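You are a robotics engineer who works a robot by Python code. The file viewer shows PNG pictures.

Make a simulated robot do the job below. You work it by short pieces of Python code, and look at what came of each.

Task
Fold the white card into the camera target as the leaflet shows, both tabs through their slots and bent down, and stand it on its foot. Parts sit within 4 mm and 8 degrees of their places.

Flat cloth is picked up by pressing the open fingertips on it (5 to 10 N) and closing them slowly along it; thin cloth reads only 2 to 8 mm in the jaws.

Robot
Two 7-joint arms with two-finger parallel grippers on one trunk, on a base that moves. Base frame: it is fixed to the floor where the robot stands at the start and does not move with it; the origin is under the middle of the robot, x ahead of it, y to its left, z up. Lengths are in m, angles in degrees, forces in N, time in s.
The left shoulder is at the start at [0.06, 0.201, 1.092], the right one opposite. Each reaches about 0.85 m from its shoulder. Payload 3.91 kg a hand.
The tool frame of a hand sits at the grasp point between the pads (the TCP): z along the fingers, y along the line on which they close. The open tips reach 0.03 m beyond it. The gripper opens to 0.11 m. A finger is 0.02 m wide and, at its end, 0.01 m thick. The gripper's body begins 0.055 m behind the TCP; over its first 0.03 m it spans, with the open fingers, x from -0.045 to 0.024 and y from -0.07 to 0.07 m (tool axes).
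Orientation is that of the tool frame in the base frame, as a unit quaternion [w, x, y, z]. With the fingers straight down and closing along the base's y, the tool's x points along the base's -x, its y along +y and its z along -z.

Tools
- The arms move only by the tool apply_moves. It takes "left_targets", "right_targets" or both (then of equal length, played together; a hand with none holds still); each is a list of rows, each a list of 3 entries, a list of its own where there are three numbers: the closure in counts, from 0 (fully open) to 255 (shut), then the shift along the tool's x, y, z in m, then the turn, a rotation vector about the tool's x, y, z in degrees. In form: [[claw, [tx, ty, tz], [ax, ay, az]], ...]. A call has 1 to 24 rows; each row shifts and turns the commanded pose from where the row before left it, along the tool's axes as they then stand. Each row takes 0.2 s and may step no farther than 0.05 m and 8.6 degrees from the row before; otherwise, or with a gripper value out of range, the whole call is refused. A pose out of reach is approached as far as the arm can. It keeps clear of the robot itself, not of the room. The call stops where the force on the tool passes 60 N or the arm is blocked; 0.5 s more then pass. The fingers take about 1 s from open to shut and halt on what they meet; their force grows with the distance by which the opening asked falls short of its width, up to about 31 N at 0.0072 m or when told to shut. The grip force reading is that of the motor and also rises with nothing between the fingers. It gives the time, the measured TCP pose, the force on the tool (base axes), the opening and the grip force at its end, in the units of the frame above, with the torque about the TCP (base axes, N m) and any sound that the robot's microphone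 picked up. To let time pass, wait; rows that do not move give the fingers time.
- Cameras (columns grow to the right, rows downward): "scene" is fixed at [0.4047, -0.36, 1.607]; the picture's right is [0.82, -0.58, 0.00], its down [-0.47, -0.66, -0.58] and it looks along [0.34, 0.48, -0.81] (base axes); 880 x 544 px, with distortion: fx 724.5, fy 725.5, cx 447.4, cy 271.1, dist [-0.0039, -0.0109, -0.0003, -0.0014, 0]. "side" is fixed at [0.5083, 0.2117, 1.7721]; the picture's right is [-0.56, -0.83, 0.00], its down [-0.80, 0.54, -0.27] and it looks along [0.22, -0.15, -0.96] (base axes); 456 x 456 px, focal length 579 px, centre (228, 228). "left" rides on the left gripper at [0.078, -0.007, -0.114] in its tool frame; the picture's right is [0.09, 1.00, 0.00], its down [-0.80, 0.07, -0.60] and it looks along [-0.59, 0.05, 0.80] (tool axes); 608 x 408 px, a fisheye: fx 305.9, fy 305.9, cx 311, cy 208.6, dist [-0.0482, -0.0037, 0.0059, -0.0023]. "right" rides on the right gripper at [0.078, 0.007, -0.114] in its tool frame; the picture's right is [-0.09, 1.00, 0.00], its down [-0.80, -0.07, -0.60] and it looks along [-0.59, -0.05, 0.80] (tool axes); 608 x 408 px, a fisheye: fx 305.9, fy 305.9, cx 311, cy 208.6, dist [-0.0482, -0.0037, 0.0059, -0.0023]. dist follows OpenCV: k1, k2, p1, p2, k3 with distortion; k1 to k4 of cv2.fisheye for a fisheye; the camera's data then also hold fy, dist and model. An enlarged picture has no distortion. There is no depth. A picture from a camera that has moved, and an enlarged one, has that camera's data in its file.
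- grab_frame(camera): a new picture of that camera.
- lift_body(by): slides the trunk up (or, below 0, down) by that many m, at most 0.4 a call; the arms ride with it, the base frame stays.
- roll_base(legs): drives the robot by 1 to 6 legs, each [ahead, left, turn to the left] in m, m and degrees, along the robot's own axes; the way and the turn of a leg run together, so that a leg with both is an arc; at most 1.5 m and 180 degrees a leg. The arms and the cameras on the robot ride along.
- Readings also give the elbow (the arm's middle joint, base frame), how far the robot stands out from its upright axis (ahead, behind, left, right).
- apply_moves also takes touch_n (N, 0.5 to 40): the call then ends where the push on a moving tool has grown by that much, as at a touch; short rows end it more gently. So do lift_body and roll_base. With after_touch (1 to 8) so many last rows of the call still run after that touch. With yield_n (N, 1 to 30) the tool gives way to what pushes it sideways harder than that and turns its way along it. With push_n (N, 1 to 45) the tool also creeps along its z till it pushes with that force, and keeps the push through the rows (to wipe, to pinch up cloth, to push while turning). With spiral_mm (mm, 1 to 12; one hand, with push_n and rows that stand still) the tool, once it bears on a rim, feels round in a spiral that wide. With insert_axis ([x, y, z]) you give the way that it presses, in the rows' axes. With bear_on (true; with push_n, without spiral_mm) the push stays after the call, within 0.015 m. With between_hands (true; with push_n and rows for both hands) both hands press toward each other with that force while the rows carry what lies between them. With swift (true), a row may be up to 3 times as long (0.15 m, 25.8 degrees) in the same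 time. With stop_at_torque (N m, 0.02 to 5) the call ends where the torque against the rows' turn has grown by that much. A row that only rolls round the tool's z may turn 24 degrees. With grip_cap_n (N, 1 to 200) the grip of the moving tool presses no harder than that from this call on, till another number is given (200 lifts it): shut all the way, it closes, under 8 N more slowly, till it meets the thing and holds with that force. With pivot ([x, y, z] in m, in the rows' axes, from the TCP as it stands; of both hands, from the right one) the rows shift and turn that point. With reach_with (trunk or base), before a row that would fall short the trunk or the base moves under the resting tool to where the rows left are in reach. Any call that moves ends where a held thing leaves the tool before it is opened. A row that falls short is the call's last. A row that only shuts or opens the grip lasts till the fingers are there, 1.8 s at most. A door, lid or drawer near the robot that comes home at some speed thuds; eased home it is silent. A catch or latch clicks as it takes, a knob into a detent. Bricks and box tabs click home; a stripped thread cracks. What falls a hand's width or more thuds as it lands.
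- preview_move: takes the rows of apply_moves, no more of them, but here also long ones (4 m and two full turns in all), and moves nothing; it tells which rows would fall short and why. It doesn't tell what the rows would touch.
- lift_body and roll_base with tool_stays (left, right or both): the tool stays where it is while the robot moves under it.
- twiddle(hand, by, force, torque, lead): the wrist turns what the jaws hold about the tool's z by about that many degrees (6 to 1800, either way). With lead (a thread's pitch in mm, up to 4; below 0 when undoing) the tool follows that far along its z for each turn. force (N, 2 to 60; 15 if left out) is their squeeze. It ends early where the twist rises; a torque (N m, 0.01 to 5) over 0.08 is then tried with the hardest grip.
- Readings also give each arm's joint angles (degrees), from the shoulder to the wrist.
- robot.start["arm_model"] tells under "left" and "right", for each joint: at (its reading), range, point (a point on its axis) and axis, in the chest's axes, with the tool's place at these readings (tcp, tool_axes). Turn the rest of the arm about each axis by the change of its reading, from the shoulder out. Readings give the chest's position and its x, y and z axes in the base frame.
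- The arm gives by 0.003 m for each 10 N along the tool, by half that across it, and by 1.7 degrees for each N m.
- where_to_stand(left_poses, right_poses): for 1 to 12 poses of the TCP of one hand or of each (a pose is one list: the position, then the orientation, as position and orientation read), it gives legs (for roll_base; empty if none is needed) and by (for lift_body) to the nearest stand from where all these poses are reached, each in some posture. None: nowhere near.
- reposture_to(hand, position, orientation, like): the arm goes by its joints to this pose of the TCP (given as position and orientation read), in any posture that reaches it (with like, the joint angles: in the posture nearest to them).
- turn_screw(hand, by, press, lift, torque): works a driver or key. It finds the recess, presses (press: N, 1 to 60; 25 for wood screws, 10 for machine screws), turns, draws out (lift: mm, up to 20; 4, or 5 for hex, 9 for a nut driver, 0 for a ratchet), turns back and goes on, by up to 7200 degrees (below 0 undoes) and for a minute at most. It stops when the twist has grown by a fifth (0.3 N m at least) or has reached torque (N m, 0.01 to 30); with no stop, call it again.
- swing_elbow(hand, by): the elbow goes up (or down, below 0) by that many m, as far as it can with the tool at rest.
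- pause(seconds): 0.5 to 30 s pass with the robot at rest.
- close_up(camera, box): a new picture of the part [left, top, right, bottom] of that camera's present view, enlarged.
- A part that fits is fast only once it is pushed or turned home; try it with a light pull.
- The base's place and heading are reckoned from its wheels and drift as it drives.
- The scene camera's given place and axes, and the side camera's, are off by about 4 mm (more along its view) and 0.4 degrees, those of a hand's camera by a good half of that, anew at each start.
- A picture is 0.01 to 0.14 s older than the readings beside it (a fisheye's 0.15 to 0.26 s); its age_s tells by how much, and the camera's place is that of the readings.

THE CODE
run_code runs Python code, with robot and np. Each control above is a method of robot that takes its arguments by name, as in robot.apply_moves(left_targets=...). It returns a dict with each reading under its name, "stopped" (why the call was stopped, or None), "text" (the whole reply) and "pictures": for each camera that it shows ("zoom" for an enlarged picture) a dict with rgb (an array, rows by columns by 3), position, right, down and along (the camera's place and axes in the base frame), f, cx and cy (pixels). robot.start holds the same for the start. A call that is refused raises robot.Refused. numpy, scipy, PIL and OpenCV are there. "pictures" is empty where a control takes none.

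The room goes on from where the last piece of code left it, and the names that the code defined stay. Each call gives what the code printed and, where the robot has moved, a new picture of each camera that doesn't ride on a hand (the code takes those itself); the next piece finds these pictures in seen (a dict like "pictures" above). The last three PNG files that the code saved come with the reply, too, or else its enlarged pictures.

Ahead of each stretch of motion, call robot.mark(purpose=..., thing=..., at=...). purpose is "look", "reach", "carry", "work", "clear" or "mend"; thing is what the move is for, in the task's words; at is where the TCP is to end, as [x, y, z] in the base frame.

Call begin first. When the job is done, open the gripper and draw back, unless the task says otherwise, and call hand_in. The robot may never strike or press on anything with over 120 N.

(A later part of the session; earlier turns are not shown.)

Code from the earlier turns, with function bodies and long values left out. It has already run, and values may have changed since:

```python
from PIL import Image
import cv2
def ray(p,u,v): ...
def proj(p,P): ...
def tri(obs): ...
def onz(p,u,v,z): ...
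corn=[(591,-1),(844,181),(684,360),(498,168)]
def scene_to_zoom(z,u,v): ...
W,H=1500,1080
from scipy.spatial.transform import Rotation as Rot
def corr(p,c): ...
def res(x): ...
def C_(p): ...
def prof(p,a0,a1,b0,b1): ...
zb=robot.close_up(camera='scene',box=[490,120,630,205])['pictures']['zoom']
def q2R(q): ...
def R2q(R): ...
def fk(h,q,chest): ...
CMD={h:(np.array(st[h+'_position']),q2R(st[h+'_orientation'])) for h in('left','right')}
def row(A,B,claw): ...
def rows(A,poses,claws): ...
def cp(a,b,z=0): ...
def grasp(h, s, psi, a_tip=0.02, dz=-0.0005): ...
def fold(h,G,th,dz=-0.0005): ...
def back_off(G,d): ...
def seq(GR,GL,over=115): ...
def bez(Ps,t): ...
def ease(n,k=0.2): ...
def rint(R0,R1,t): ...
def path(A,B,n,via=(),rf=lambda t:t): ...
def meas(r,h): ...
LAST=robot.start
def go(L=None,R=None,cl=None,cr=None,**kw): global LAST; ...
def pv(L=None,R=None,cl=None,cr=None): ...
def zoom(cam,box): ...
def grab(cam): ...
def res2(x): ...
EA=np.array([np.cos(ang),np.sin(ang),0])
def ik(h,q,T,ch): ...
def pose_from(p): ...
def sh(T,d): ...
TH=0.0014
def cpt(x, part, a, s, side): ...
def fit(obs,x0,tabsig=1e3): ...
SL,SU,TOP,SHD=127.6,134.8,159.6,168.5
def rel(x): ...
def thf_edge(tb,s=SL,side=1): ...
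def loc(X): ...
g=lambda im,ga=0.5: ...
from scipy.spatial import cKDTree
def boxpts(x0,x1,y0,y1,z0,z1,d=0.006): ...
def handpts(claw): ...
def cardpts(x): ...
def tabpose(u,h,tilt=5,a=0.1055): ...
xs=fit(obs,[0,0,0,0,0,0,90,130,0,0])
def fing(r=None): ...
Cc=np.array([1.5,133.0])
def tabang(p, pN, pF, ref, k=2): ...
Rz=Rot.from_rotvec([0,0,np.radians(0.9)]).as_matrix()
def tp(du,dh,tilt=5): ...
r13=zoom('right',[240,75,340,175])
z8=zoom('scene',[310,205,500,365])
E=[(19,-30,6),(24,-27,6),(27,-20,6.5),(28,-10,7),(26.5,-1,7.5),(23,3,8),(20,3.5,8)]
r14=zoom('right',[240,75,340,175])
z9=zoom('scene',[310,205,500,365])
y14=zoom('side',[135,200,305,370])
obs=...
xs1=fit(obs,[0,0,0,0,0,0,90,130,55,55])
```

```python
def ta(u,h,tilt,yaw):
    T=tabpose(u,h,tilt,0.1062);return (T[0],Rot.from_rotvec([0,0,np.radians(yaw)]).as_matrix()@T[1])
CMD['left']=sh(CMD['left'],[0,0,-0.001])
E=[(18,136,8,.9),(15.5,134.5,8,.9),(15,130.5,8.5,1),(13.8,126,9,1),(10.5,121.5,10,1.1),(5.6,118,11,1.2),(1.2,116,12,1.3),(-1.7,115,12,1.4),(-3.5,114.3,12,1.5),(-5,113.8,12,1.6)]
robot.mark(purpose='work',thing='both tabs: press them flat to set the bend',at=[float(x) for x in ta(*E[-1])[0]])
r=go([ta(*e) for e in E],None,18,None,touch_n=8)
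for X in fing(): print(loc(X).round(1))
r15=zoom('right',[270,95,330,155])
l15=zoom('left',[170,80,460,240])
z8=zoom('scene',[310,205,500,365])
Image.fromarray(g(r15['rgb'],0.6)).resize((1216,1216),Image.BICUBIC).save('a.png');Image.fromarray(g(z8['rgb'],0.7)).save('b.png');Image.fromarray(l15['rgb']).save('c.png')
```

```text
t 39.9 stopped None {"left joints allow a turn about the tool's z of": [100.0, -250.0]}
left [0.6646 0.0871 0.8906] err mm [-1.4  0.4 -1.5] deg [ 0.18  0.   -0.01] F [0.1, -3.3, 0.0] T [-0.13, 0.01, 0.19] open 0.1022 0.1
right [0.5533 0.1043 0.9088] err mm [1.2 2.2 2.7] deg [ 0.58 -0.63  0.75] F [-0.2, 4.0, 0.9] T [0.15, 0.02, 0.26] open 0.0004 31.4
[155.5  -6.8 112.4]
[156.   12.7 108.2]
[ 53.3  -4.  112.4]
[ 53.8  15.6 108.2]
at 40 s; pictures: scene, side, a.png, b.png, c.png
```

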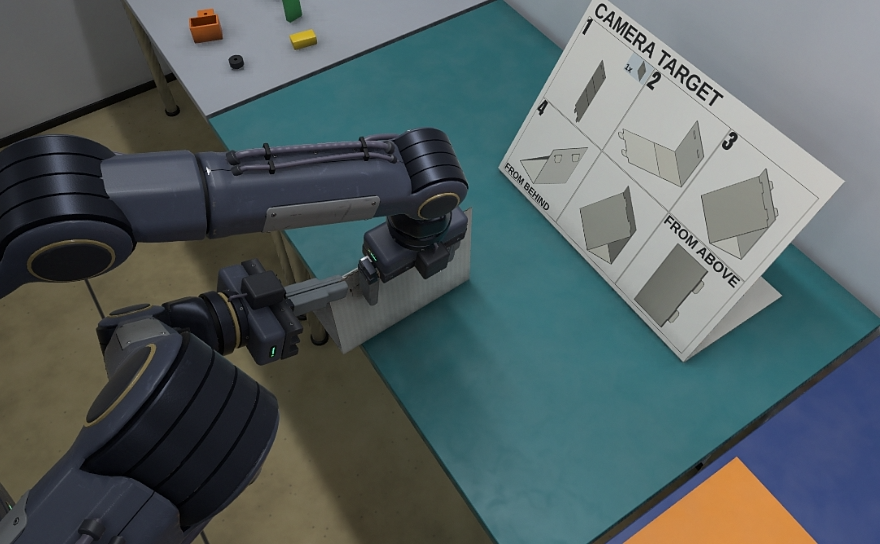

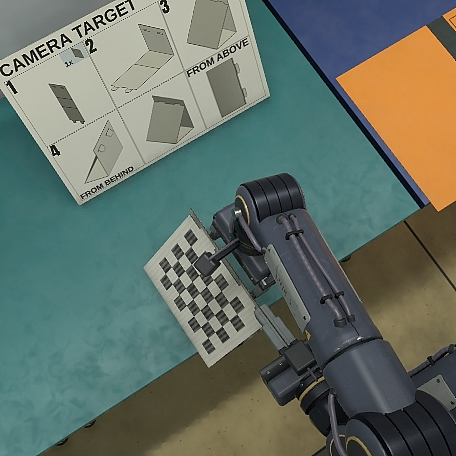

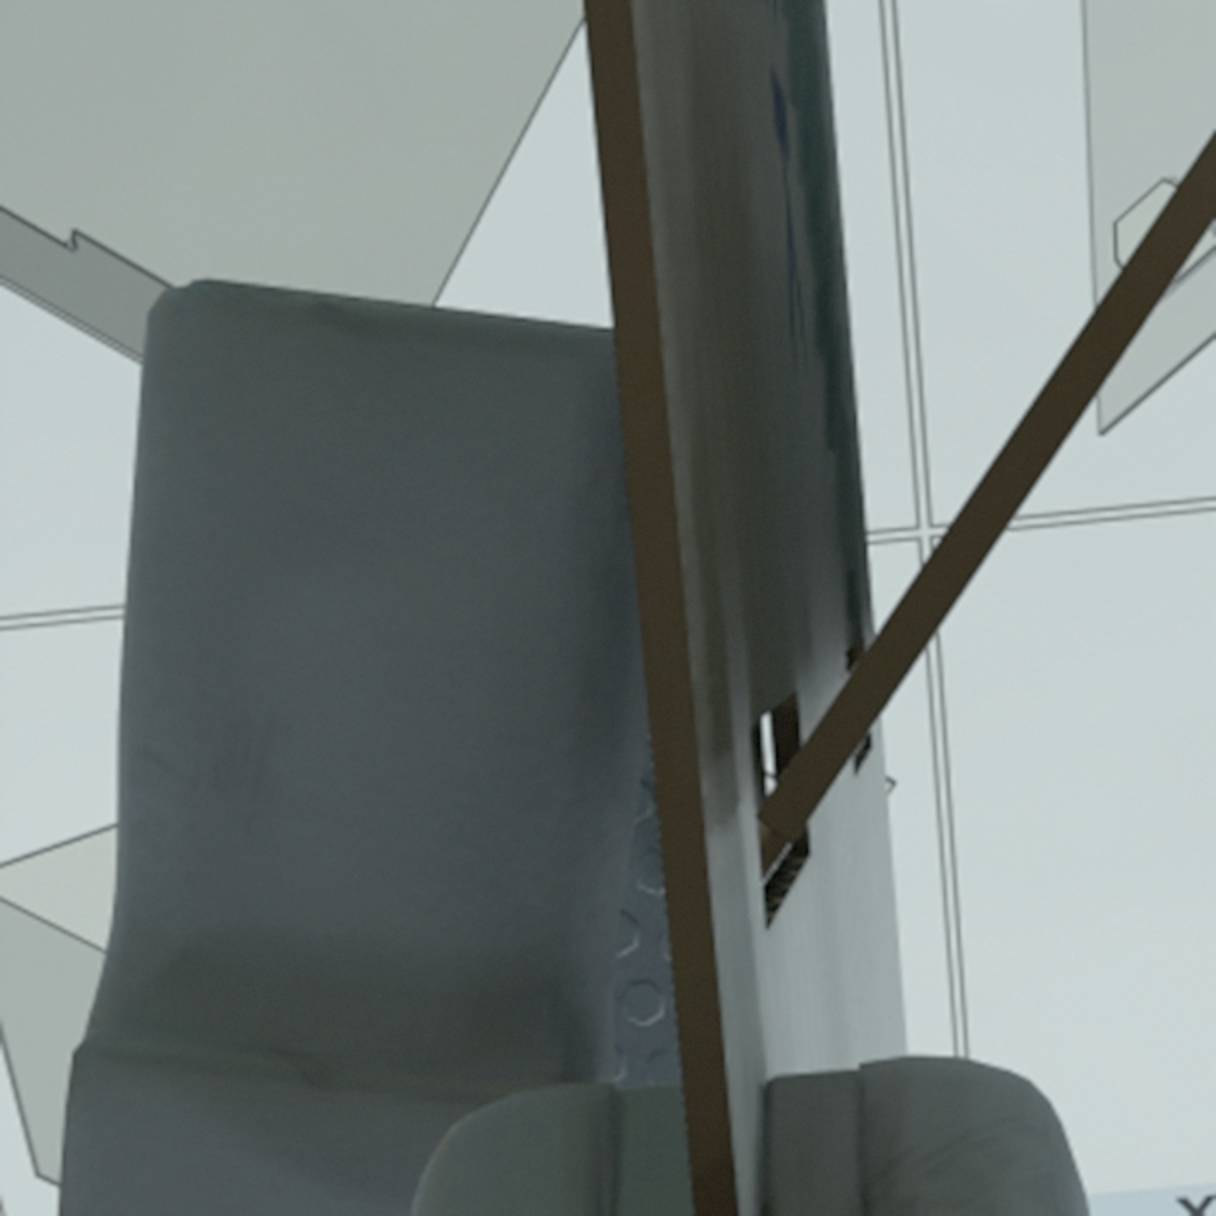

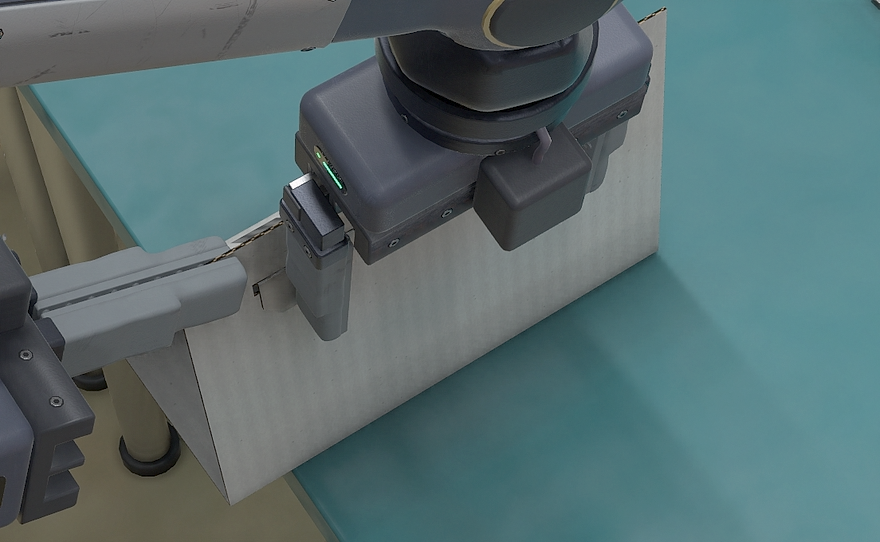

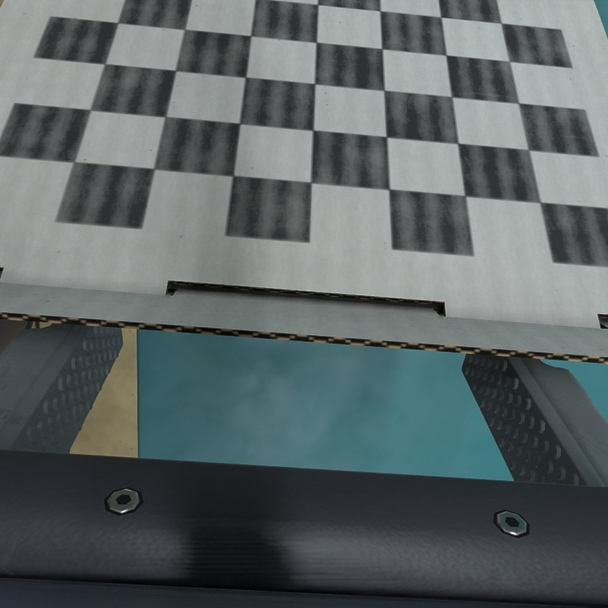

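```python
r=go([ta(-5.4,113.3,12,2.0),ta(-5.8,112.8,12,2.4)],None,18,None,touch_n=6)
r=robot.pause(seconds=5);print(r['text'][:420])
E=[(-3,114,12,2.0),(3,117,11.5,1.6),(10,122,11,1.3),(15,128,10.5,1.2),(17,134,10,1.2),(17,137,10,1.2)]
robot.mark(purpose='clear',thing='both tabs',at=[float(x) for x in ta(*E[-1])[0]])
r=go([ta(*e) for e in E],None,18,None)
for X in fing(): print(loc(X).round(1))
r16=zoom('right',[240,75,340,175])
Image.fromarray(g(r16['rgb'],0.6)).resize((1216,1216),Image.BICUBIC).save('a.png')
```

```text
t 40.8 stopped None {"left joints allow a turn about the tool's z of": [100.0, -250.0]}
left [0.6658 0.0885 0.8909] err mm [-0.2  1.  -0.2] deg [0.18 0.24 0.03] F [0.0, -4.2, -0.4] T [-0.1, 0.03, 0.11] open 0.1022 0.1
right [0.5533 0.1045 0.9089] err mm [1.2 2.4 2.8] deg [ 0.64 -0.63  1.07] F [0.1, 3.7, 0.2] T [0.16, -0.01, 0.37] open 0.0002 30.9
t: 45.8
left_position: [0.6657, 0.0885, 0.8911]
left_orientation: [-0.077, 0.698, 0.708, 0.073]
left_ft_force: [-0.4, -4.4, -1.0]
left_mean force: [0.17, -3.96, -0.18]
left_ft_torque: [-0.09, 0.01, 0.11]
left_opening: 0.1022
left_grip_force: 0.1
left_joint angles: [-21.9, 81.5, -31.5, 32.6, 0.0, 76.4, -75.0]
left_elbow: [0.3681, 0.1006, 1.1792]
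right_position: [0.5532, 0.1045, 0.909]
right_orientation: [0.579, 0.006,
t 47.5 stopped None {"left joints allow a turn about the tool's z of": [100.0, -250.0]}
left [0.6651 0.065  0.9141] err mm [-0.3 -0.7 -1.7] deg [ 0.63 -0.05  0.06] F [-0.2, -0.5, 0.4] T [0.0, 0.05, 0.0] open 0.1022 0.1
right [0.5541 0.1022 0.9083] err mm [2.  0.1 2.2] deg [ 0.27 -0.63  0.39] F [-0.1, 0.1, -0.1] T [0.02, 0.01, 0.03] open 0.0005 31.5
[156.7  16.3 135.5]
[157.1  35.9 131.8]
[ 54.5  18.5 135.4]
[ 55.   38.2 131.7]
at 47 s; pictures: scene, side, a.png
```

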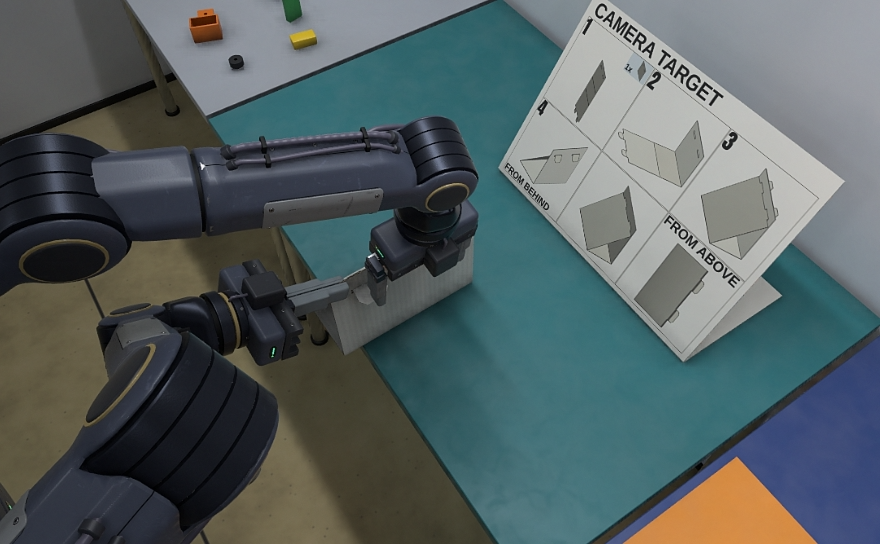

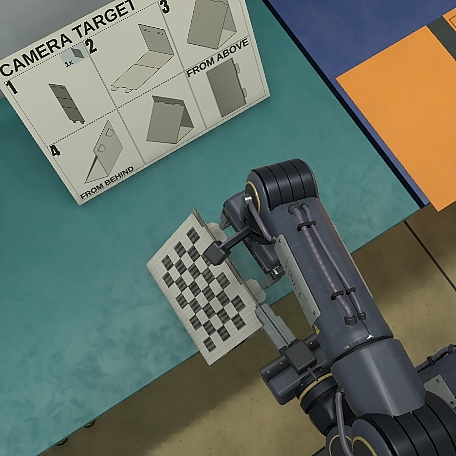

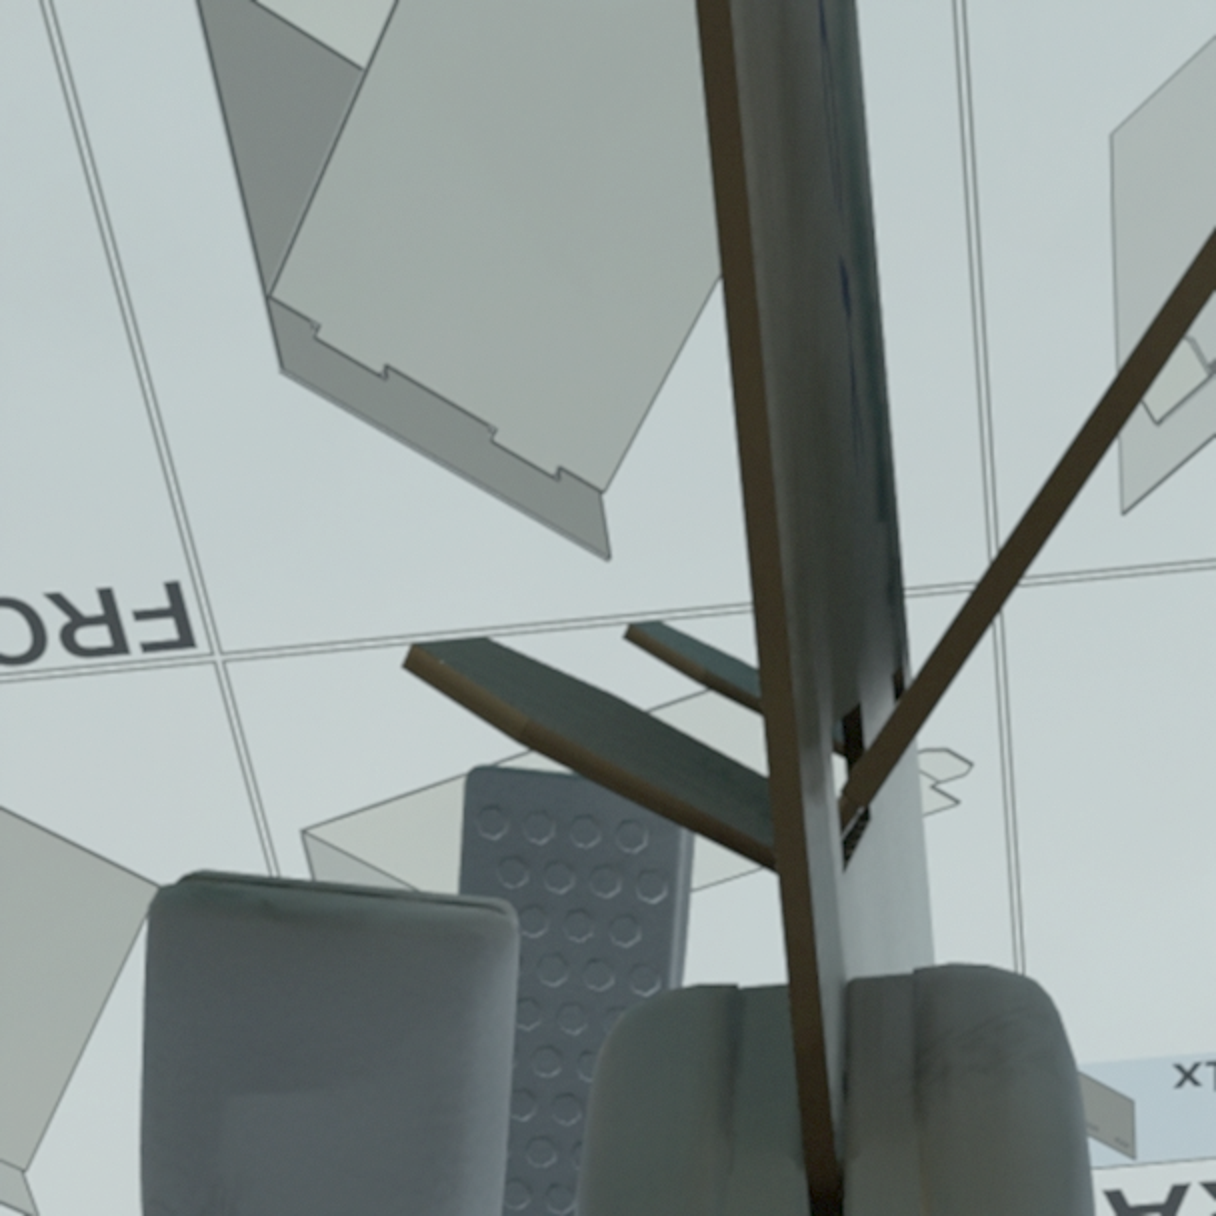

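```python
def tabang2(pN,pF,p=None,k=2):
    q=C_(p or r14);q0=C_(r14);x=xs1
    for key in('position','right','down','along'): q[key]=q0[key]
    o=cpt(x,'b',0,0,0);ea=cpt(x,'b',1000,0,0)-o;es=cpt(x,'b',0,1000,0)-o;eu=(cpt(x,'b',0,0,-1)-cpt(x,'b',0,0,1))/TH
    def hit(uv,a):
        oo,d=ray(q,uv[0]/k,uv[1]/k);oo=oo-np.array([.0018,.0016,.0001]);t=(a/1000-(oo-o)@ea)/(d@ea);X=oo+t*d-o;return np.array([X@eu,X@es])*1000
    c=cpt(x,'t',50,0,0)-o;c=np.array([c@eu,c@es])*1000
    for nm,uv,a in(('near',pN,37),('far',pF,147)):
        v=hit(uv,a)-c;print(nm,'tip',(v+c).round(1),'len',np.linalg.norm(v).round(1),'below level',(-np.degrees(np.arctan2(v[1],v[0]))+1.67).round(1))
    print('crease',c.round(1))
tabang2((367,861),(598,758));tabang2((402,665),(623,637))
zz=zoom('scene',[540,135,600,175]);print(zz['f'])
src=np.float32([scene_to_zoom(zz,*c) for c in corn])
M=cv2.getPerspectiveTransform(src,np.float32([[0,0],[W,0],[W,H],[0,H]]))
A_=np.array([[3,0,-3*80],[0,3,-3*590],[0,0,1.]])
Image.fromarray(cv2.warpPerspective(zoom('scene',[490,120,630,205])['rgb'],A_@cv2.getPerspectiveTransform(np.float32([scene_to_zoom(zb,*c) for c in corn]),np.float32([[0,0],[W,0],[W,H],[0,H]])),(1200,1260),flags=cv2.INTER_CUBIC)).save('a.png')
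Image.fromarray(zz['rgb']).save('b.png')
```

```text
near tip [ 25.5 132.7] len 23.9 below level 8.2
far tip [ 25.5 132. ] len 24.0 below level 9.8
crease [  1.8 135.4]
near tip [ 22.3 122.7] len 24.1 below level 33.4
far tip [ 22.2 122.2] len 24.4 below level 34.5
crease [  1.8 135.4]
9821.2
at 47 s; pictures: a.png, b.png
```

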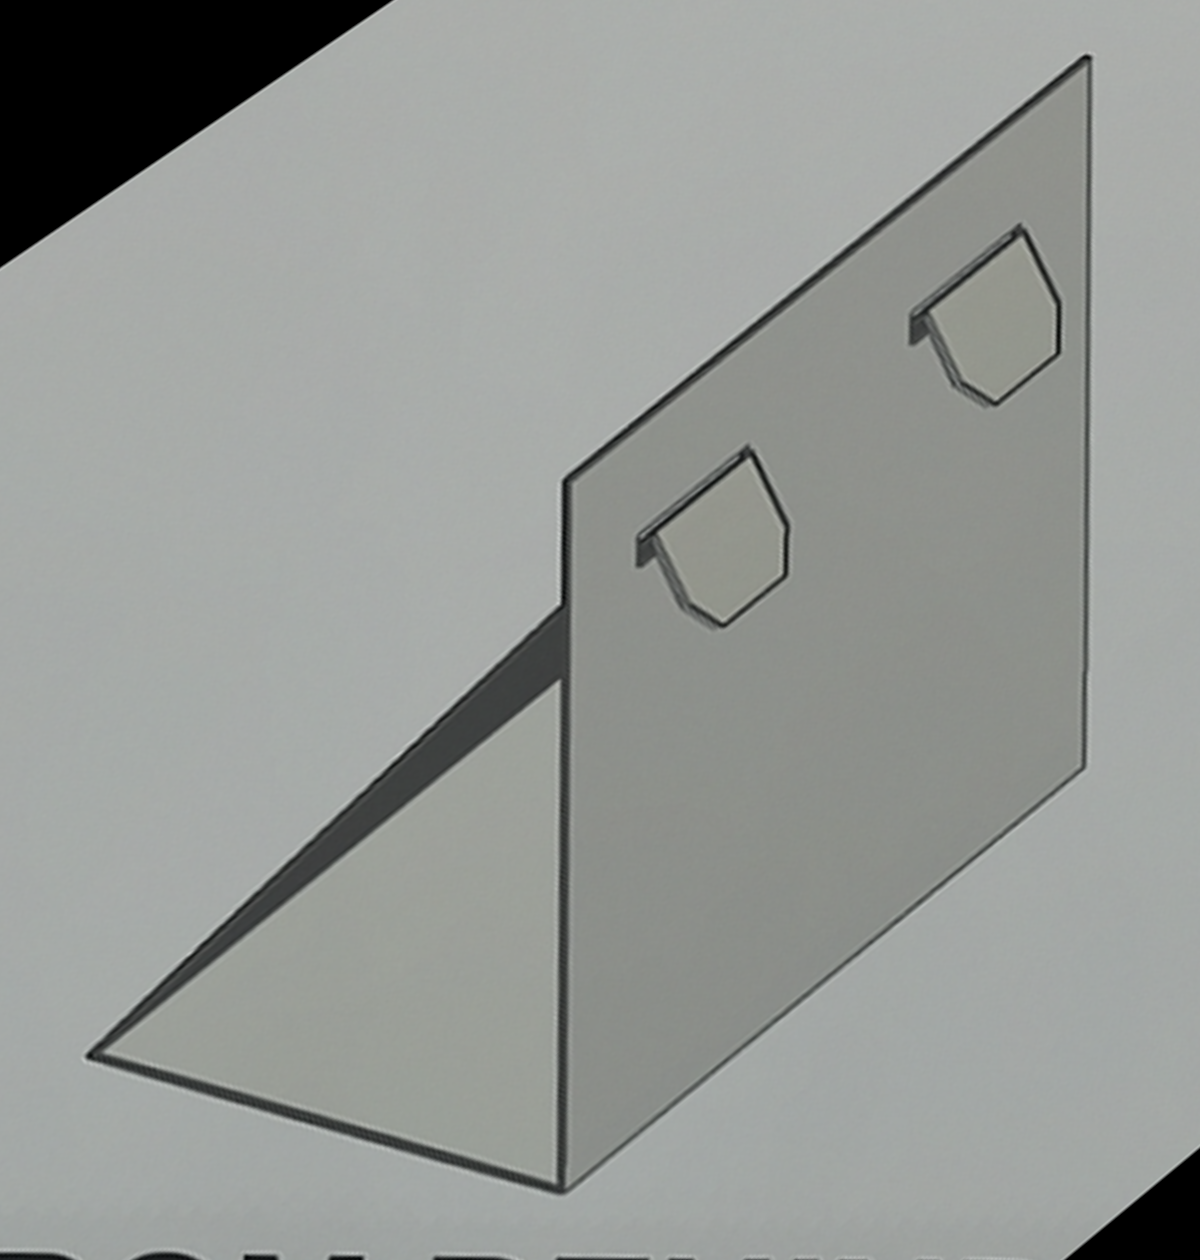

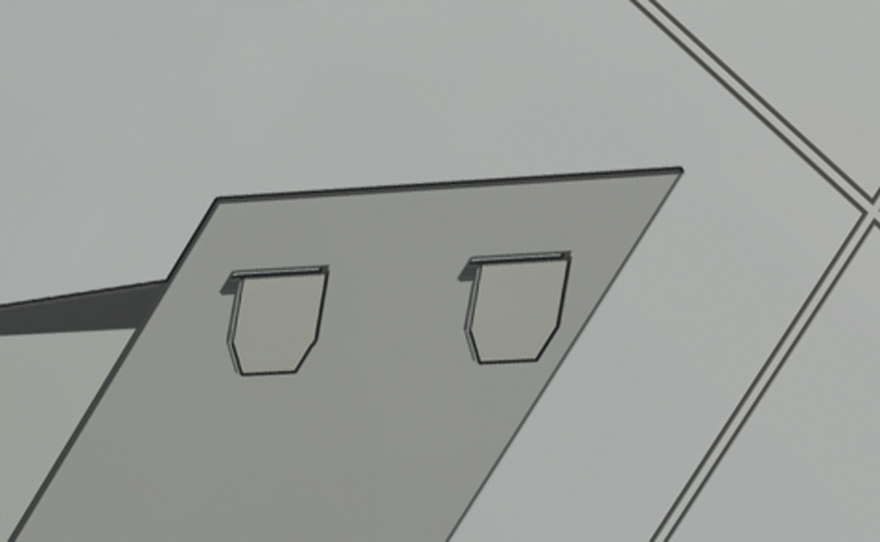

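```python
CMD['left']=sh(CMD['left'],[0,0,-0.001])
E=[(13,136.5,10,1.0),(9,134,10,1.0),(7,130.5,10,1.0),(4.5,127,10,1.1),(1,124.5,10,1.3),(-2.5,123.5,10,1.7),(-5.5,122.5,10,2.2),(-7.3,120.5,10,2.5),(-8,117.5,10,2.7),(-8,115,10,2.7),(-8,113,10,2.7)]
robot.mark(purpose='work',thing='both tabs: rub the bend down and hold',at=[float(x) for x in ta(*E[-1])[0]])
r=go([ta(*e) for e in E],None,18,None,touch_n=14)
for X in fing(): print(loc(X).round(1))
r17=zoom('right',[270,95,330,155])
z8=zoom('scene',[310,205,500,365])
Image.fromarray(g(np.hstack([r15['rgb'],r17['rgb']]),0.6)).save('a.png');Image.fromarray(g(z8['rgb'],0.7)).save('b.png')
```

```text
t 50.0 stopped None {"left joints allow a turn about the tool's z of": [100.0, -250.0]}
left [0.666  0.0902 0.8926] err mm [-0.1 -0.5  0.8] deg [0.07 0.05 0.2 ] F [0.2, -5.2, -0.6] T [-0.1, -0.01, 0.14] open 0.1022 0.1
right [0.5533 0.1049 0.9092] err mm [1.2 2.8 3.1] deg [ 0.67 -0.63  1.23] F [0.2, 5.3, -0.3] T [0.23, 0.01, 0.47] open 0.0005 30.5
[156.4 -10.1 113.8]
[157.4   9.6 110.3]
[ 54.3  -4.9 113.9]
[ 55.3  14.7 110.4]
at 50 s; pictures: scene, side, a.png, b.png
```

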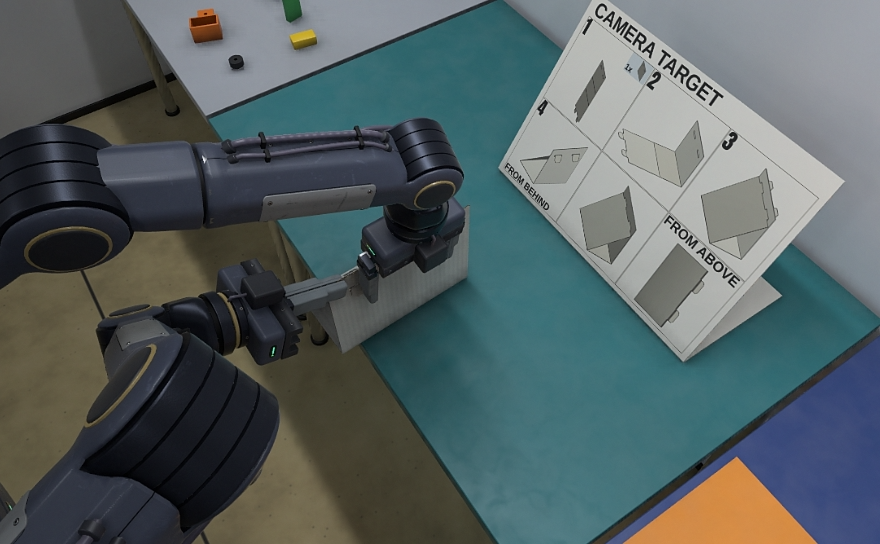

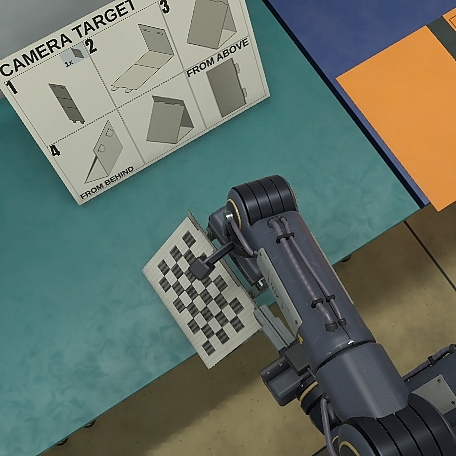

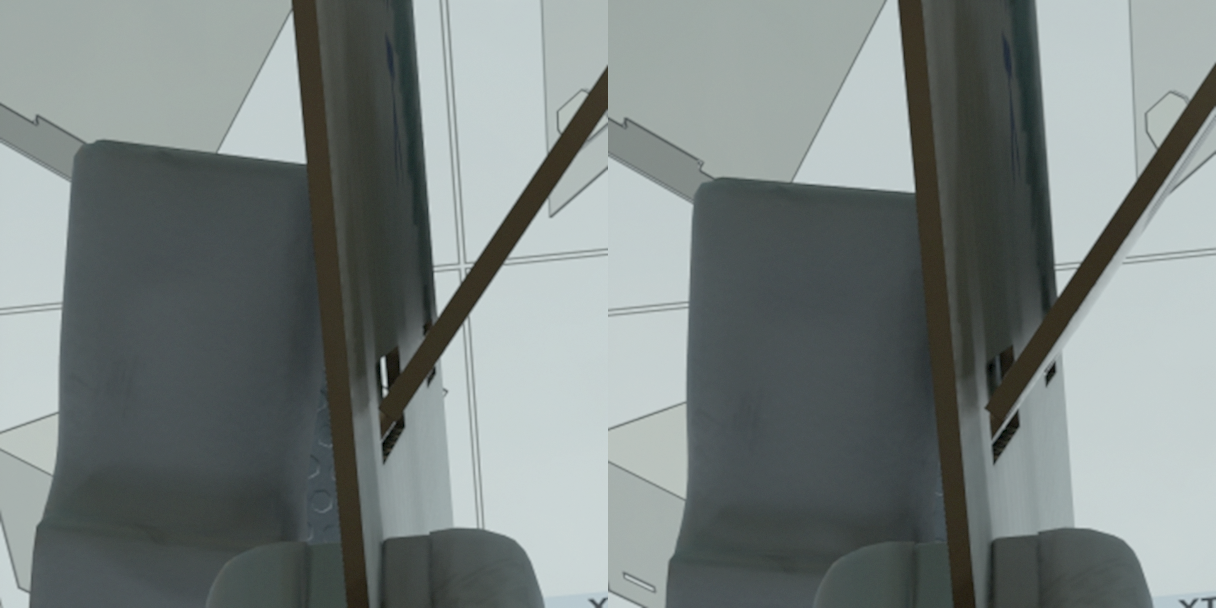

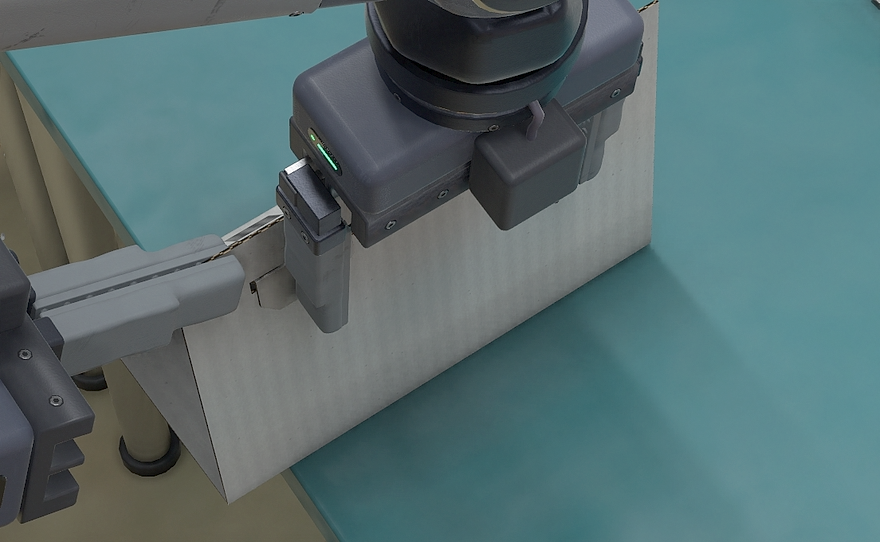

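```python
r=robot.pause(seconds=25);print(r['left_mean force'],r['right_mean force'])
E=[(-4,114,10,2.2),(3,117,10,1.7),(10,122,10,1.3),(15,128,10,1.2),(17,134,10,1.2),(17,138,10,1.2)]
robot.mark(purpose='clear',thing='both tabs',at=[float(x) for x in ta(*E[-1])[0]])
r=go([ta(*e) for e in E],None,18,None)
r18=zoom('right',[240,75,340,175])
Image.fromarray(g(r18['rgb'],0.6)).resize((1216,1216),Image.BICUBIC).save('a.png')
```

```text
[0.11, -5.05, -0.05] [-0.04, 5.11, -0.21]
t 76.7 stopped None {"left joints allow a turn about the tool's z of": [100.0, -250.0]}
left [0.6657 0.0681 0.916 ] err mm [ 0.3  2.4 -0.8] deg [ 0.47 -0.22  0.05] F [0.4, -0.1, 0.8] T [-0.02, 0.02, -0.01] open 0.1022 0.1
right [0.5548 0.1023 0.9083] err mm [2.7 0.2 2.2] deg [ 0.24 -0.63  0.23] F [-0.3, 0.7, 0.0] T [0.05, 0.04, 0.02] open 0.0003 31.1
at 77 s; pictures: scene, side, a.png
```

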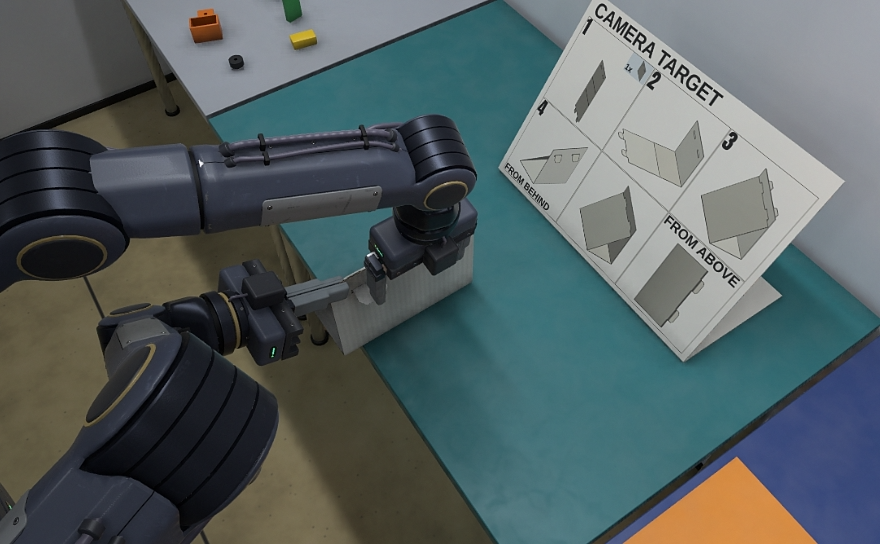

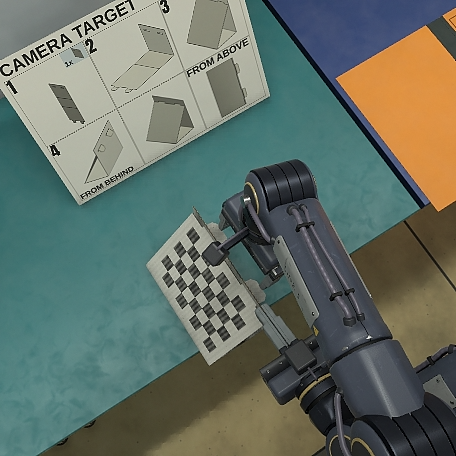

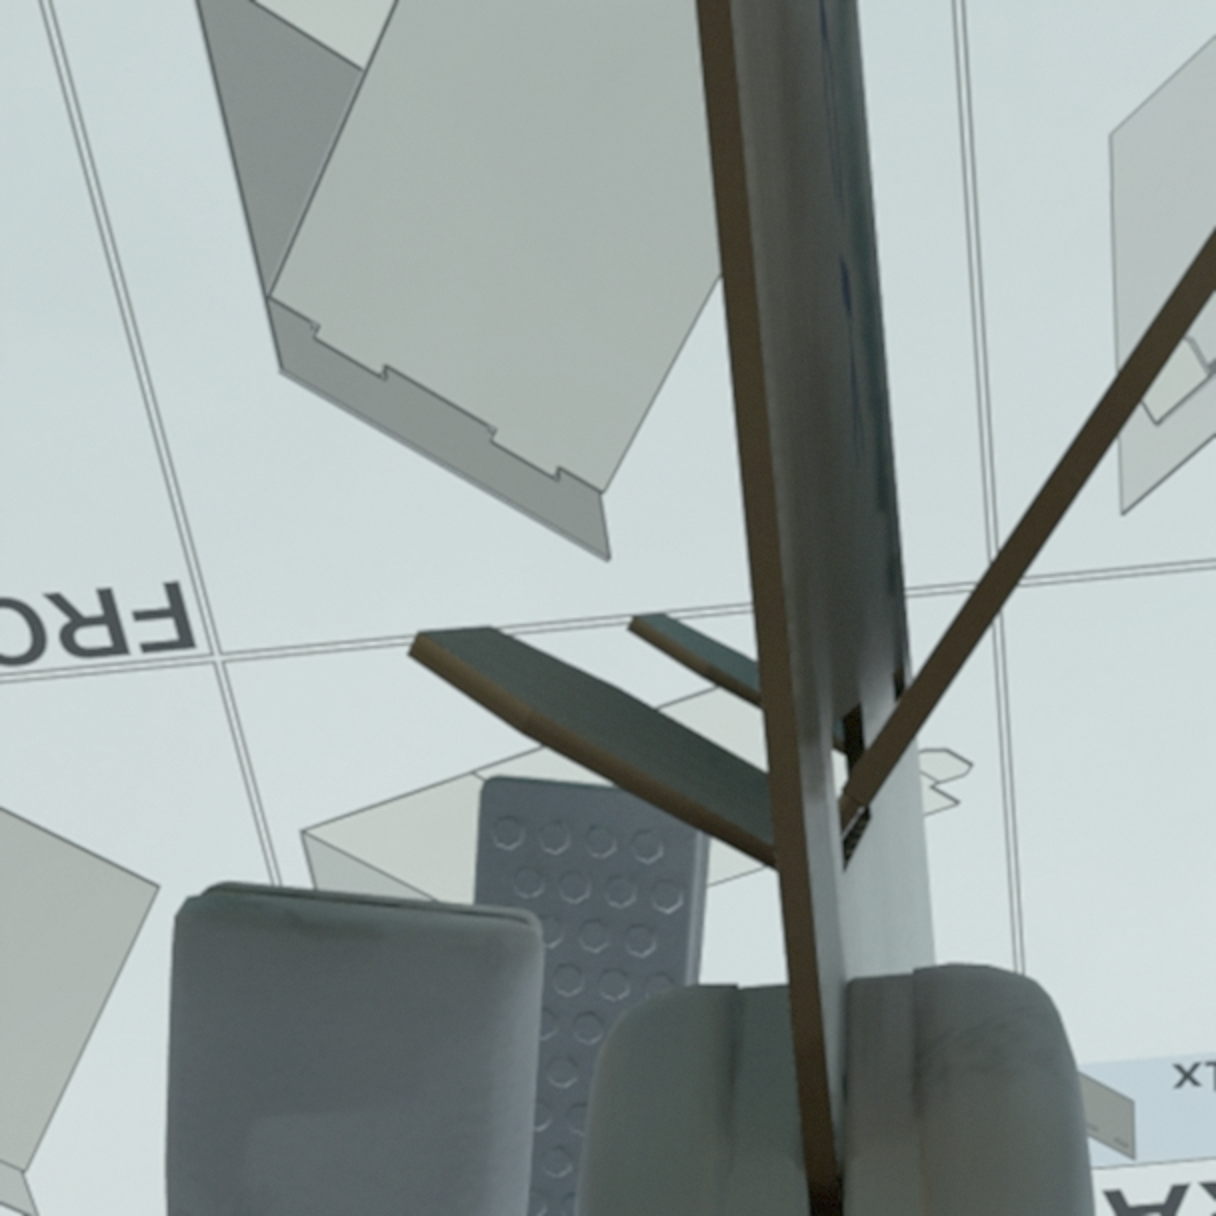

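```python
tabang2((407,653),(628,629))
print(LAST['text'])
```

```text
near tip [ 22.  122.1] len 24.2 below level 35.0
far tip [ 21.7 121.6] len 24.3 below level 36.3
crease [  1.8 135.4]
t: 76.7
left_position: [0.6657, 0.0681, 0.916]
left_orientation: [-0.063, 0.706, 0.702, 0.066]
left_ft_force: [0.4, -0.1, 0.8]
left_ft_torque: [-0.02, 0.02, -0.01]
left_opening: 0.1022
left_grip_force: 0.1
left_joint angles: [-23.2, 79.8, -29.8, 31.2, -0.2, 78.8, -75.1]
left_elbow: [0.3686, 0.0992, 1.1934]
right_position: [0.5548, 0.1023, 0.9083]
right_orientation: [0.578, 0.011, 0.816, -0.005]
right_ft_force: [-0.3, 0.7, 0.0]
right_ft_torque: [0.05, 0.04, 0.02]
right_opening: 0.0003
right_grip_force: 31.1
right_joint angles: [-19.3, 78.7, 26.3, 94.2, 37.1, -80.5, -47.3]
right_elbow: [0.3761, -0.1214, 1.1901]
left joints allow a turn about the tool's z of: [100.0, -250.0]
trunk travel left (down, up): [-0.535, 0.055]
robot x, y, heading: [-0.0002, 0.0029, 0.1]
stands out: [0.732, 0.287, 0.294, 0.291]
chest position: [0.0027, 0.0002, 1.0907]
chest axes: [[1.0, 0.0, -0.0028], [0.0, 1.0, -0.0002], [0.0028, 0.0002, 1.0]]
at 77 s; pictures: none, as the robot has not moved
```

```python
A0=(meas(LAST,'left')[0],CMD['left'][1]);CMD['left']=A0
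B0=meas(LAST,'right');CMD['right']=B0
n=15
Lend=(np.array([0.58,0.31,1.03]),Rot.from_rotvec([0,0,np.radians(30)]).as_matrix()@tabpose(0,0,0)[1])
L=path(A0,Lend,n,via=[A0[0]+[0,-0.015,0.13],A0[0]+[0.01,0.14,0.14]])
Bend=(B0[0]+0.048*EA+[0,0,-0.0005],Rot.from_rotvec([0,np.radians(0.4),0]).as_matrix()@B0[1])
R=[B0]*6+path(B0,Bend,9,via=[B0[0]+0.008*EA+[0,0,0.005],B0[0]+0.04*EA+[0,0,0.005]])
cp1=cardpts(xs1);cp1=cp1[np.array([loc(X)[1] for X in cp1])<0]
for Pl,Pr in zip(L,R):
    X=Pl[0]+handpts(18)@Pl[1].T
    print(Pl[0],round(cKDTree(cp1+Pr[0]-B0[0]).query(X)[0].min()*1000),round(cKDTree(Pr[0]+handpts(255)@Pr[1].T).query(X)[0].min()*1000))
if pv(L,R,18,255):
    robot.mark(purpose='carry',thing='camera target: stand it on its foot on the table',at=[float(x) for x in Bend[0]])
    r=go(L,R,18,255)
z10=zoom('scene',[335,180,535,345])
Image.fromarray(g(z10['rgb'],0.7)).resize((1760,1084),Image.BICUBIC).save('a.png')
```

```text
[0.6657 0.0674 0.9241] 17 20
[0.6658 0.0673 0.9411] 16 21
[0.666  0.0714 0.9646] 27 34
[0.6659 0.0808 0.9858] 46 51
[0.6653 0.0948 1.0032] 61 67
[0.6637 0.1126 1.017 ] 75 79
[0.6608 0.1337 1.0274] 86 86
[0.6563 0.1573 1.0348] 96 84
[0.6497 0.1828 1.0394] 109 79
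[0.6409 0.2094 1.0414] 124 73
[0.6294 0.2366 1.0411] 142 70
[0.6149 0.2637 1.0387] 162 77
[0.5983 0.2883 1.0348] 185 89
[0.5859 0.3035 1.0316] 200 99
[0.58 0.31 1.03] 207 104
[(np.float64(0.0308), np.float64(2.42)), (np.float64(0.0078), np.float64(0.05))] every row is in reach
t 80.7 stopped None {"left joints allow a turn about the tool's z of": [110.0, -270.0], "right joints allow a turn about the tool's z of": [270.0, -160.0]}
left [0.5806 0.3069 1.032 ] err mm [ 0.6 -3.1  2. ] deg [ 0.57  0.06 -0.  ] F [-0.9, -0.5, 0.4] T [0.0, 0.02, -0.01] open 0.1022 0.0
right [0.6011 0.1032 0.9074] err mm [-1.7  2.2 -0.4] deg [ 0.12 -0.24  0.23] F [-0.4, -0.7, 1.1] T [0.12, 0.08, 0.03] open 0.0003 30.7
at 81 s; pictures: scene, side, a.png
```

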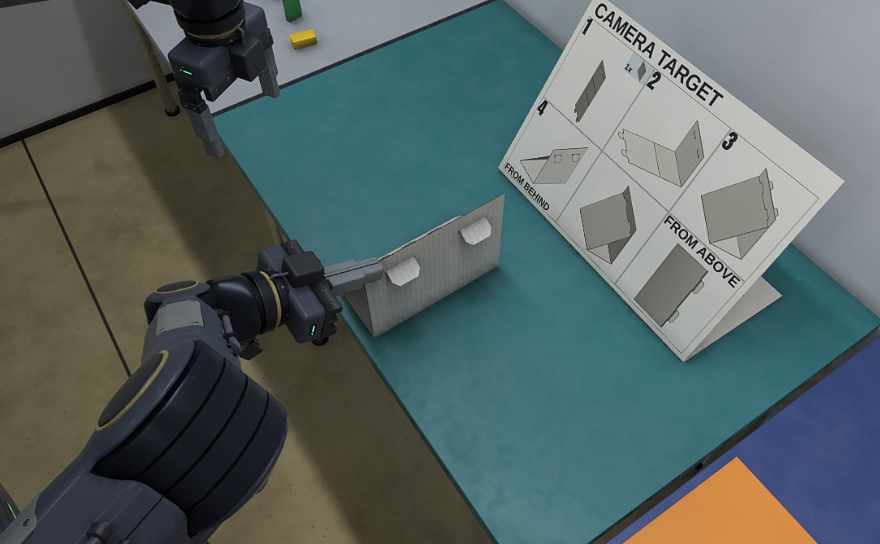

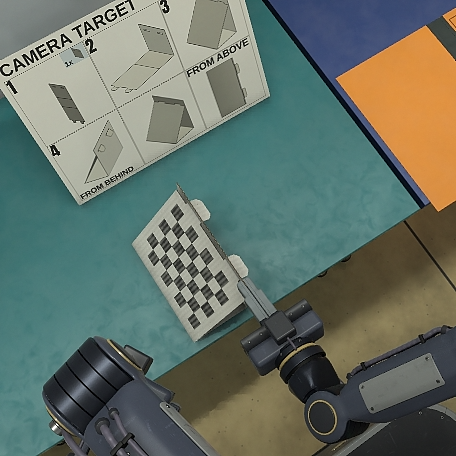

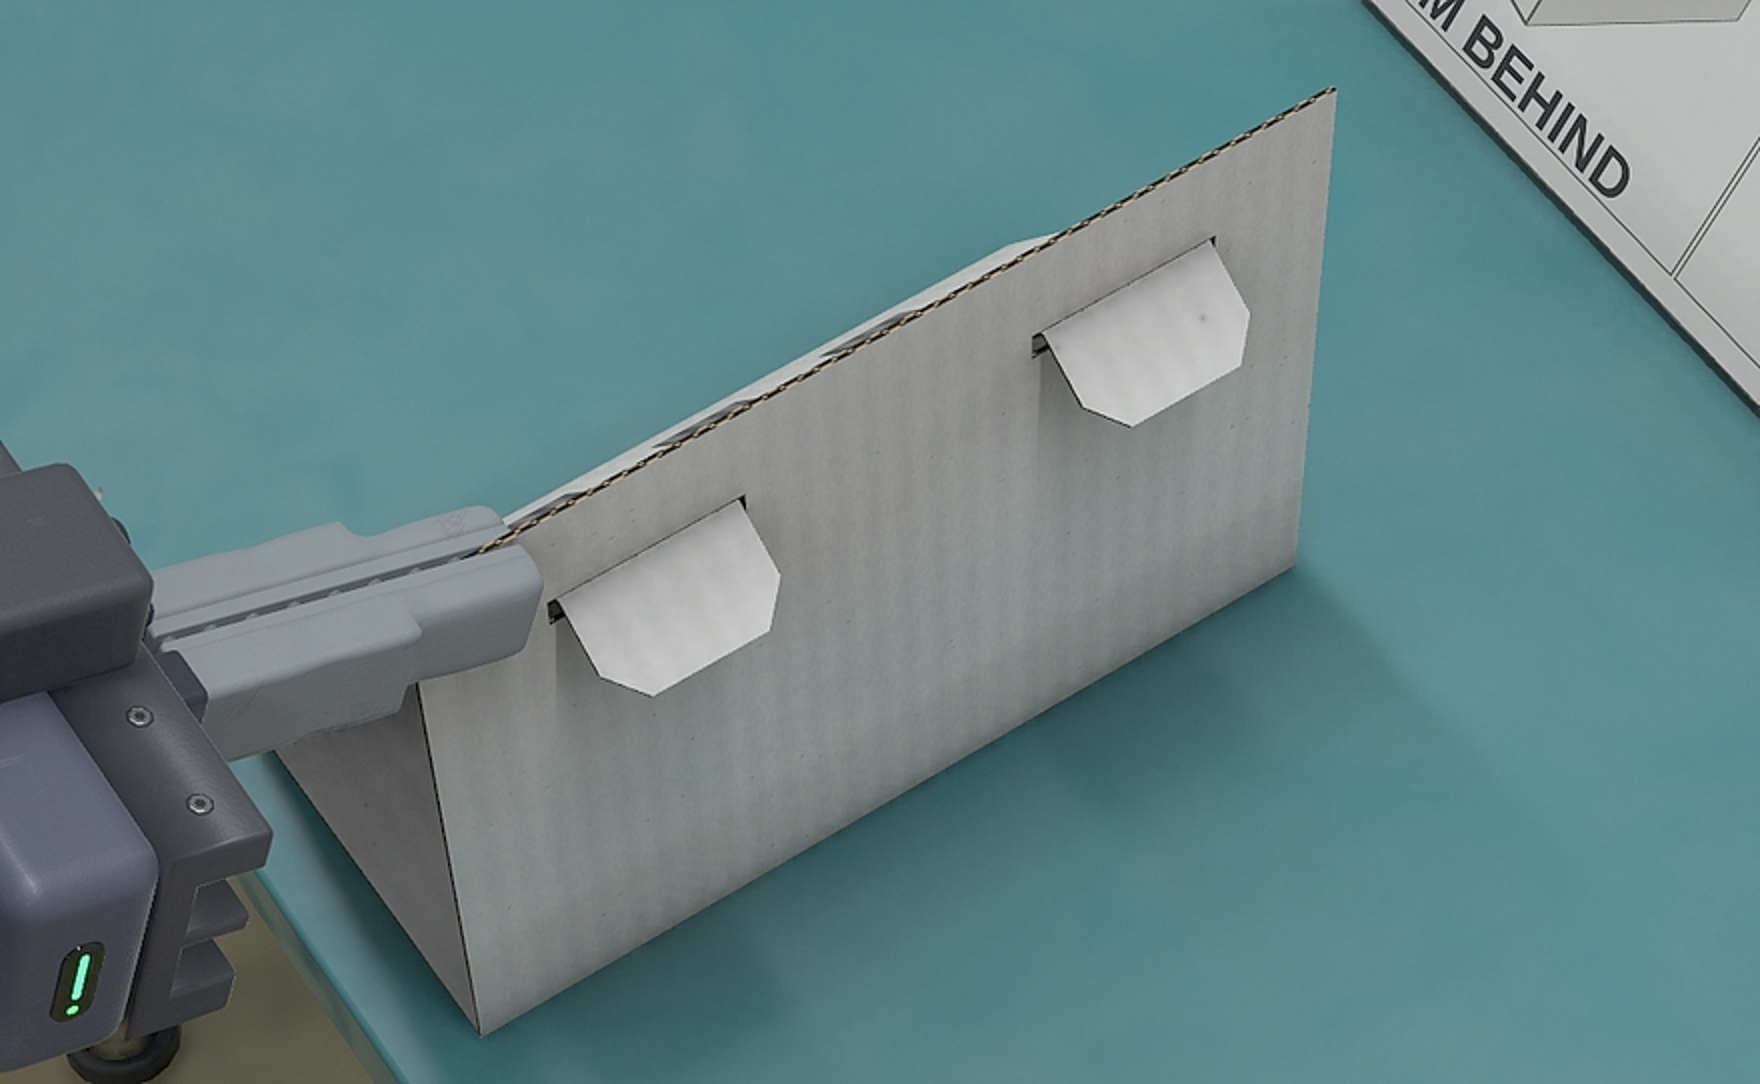

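```python
B0=meas(LAST,'right');CMD['right']=B0
Bend=(B0[0]+np.array([-0.115,-0.13,0.07]),B0[1])
robot.mark(purpose='clear',thing='camera target',at=[float(x) for x in Bend[0]])
R=path(B0,Bend,10,via=[B0[0]-0.07*B0[1][:,2],B0[0]-0.11*B0[1][:,2]])
cr=[190]*3+[int(x) for x in np.linspace(160,0,7)]
if pv(None,[B0]+R,None,[190]+cr):
    r=go(None,[B0]+R,None,[190]+cr)
z11=zoom('scene',[335,180,535,345]);y15=zoom('side',[105,175,275,345])
Image.fromarray(g(z11['rgb'],0.7)).resize((1760,1084),Image.BICUBIC).save('a.png')
Image.fromarray(y15['rgb']).resize((1368,1368),Image.BICUBIC).save('b.png')
```

```text
[(np.float64(0.0345), np.float64(0.0))] every row is in reach
t 83.8 stopped None {"right joints allow a turn about the tool's z of": [290.0, -230.0]}
left [0.5789 0.3059 1.033 ] err mm [-1.1 -4.1  3. ] deg [ 0.57  0.06 -0.  ] F [-0.5, -0.9, -0.3] T [-0.04, 0.0, -0.02] open 0.1022 0.0
right [ 0.4881 -0.0257  0.9783] err mm [2.  1.1 0.9] deg [0.   0.25 0.  ] F [0.2, 0.6, 0.1] T [0.04, 0.01, 0.0] open 0.1103 0.0
at 84 s; pictures: scene, side, a.png, b.png
```

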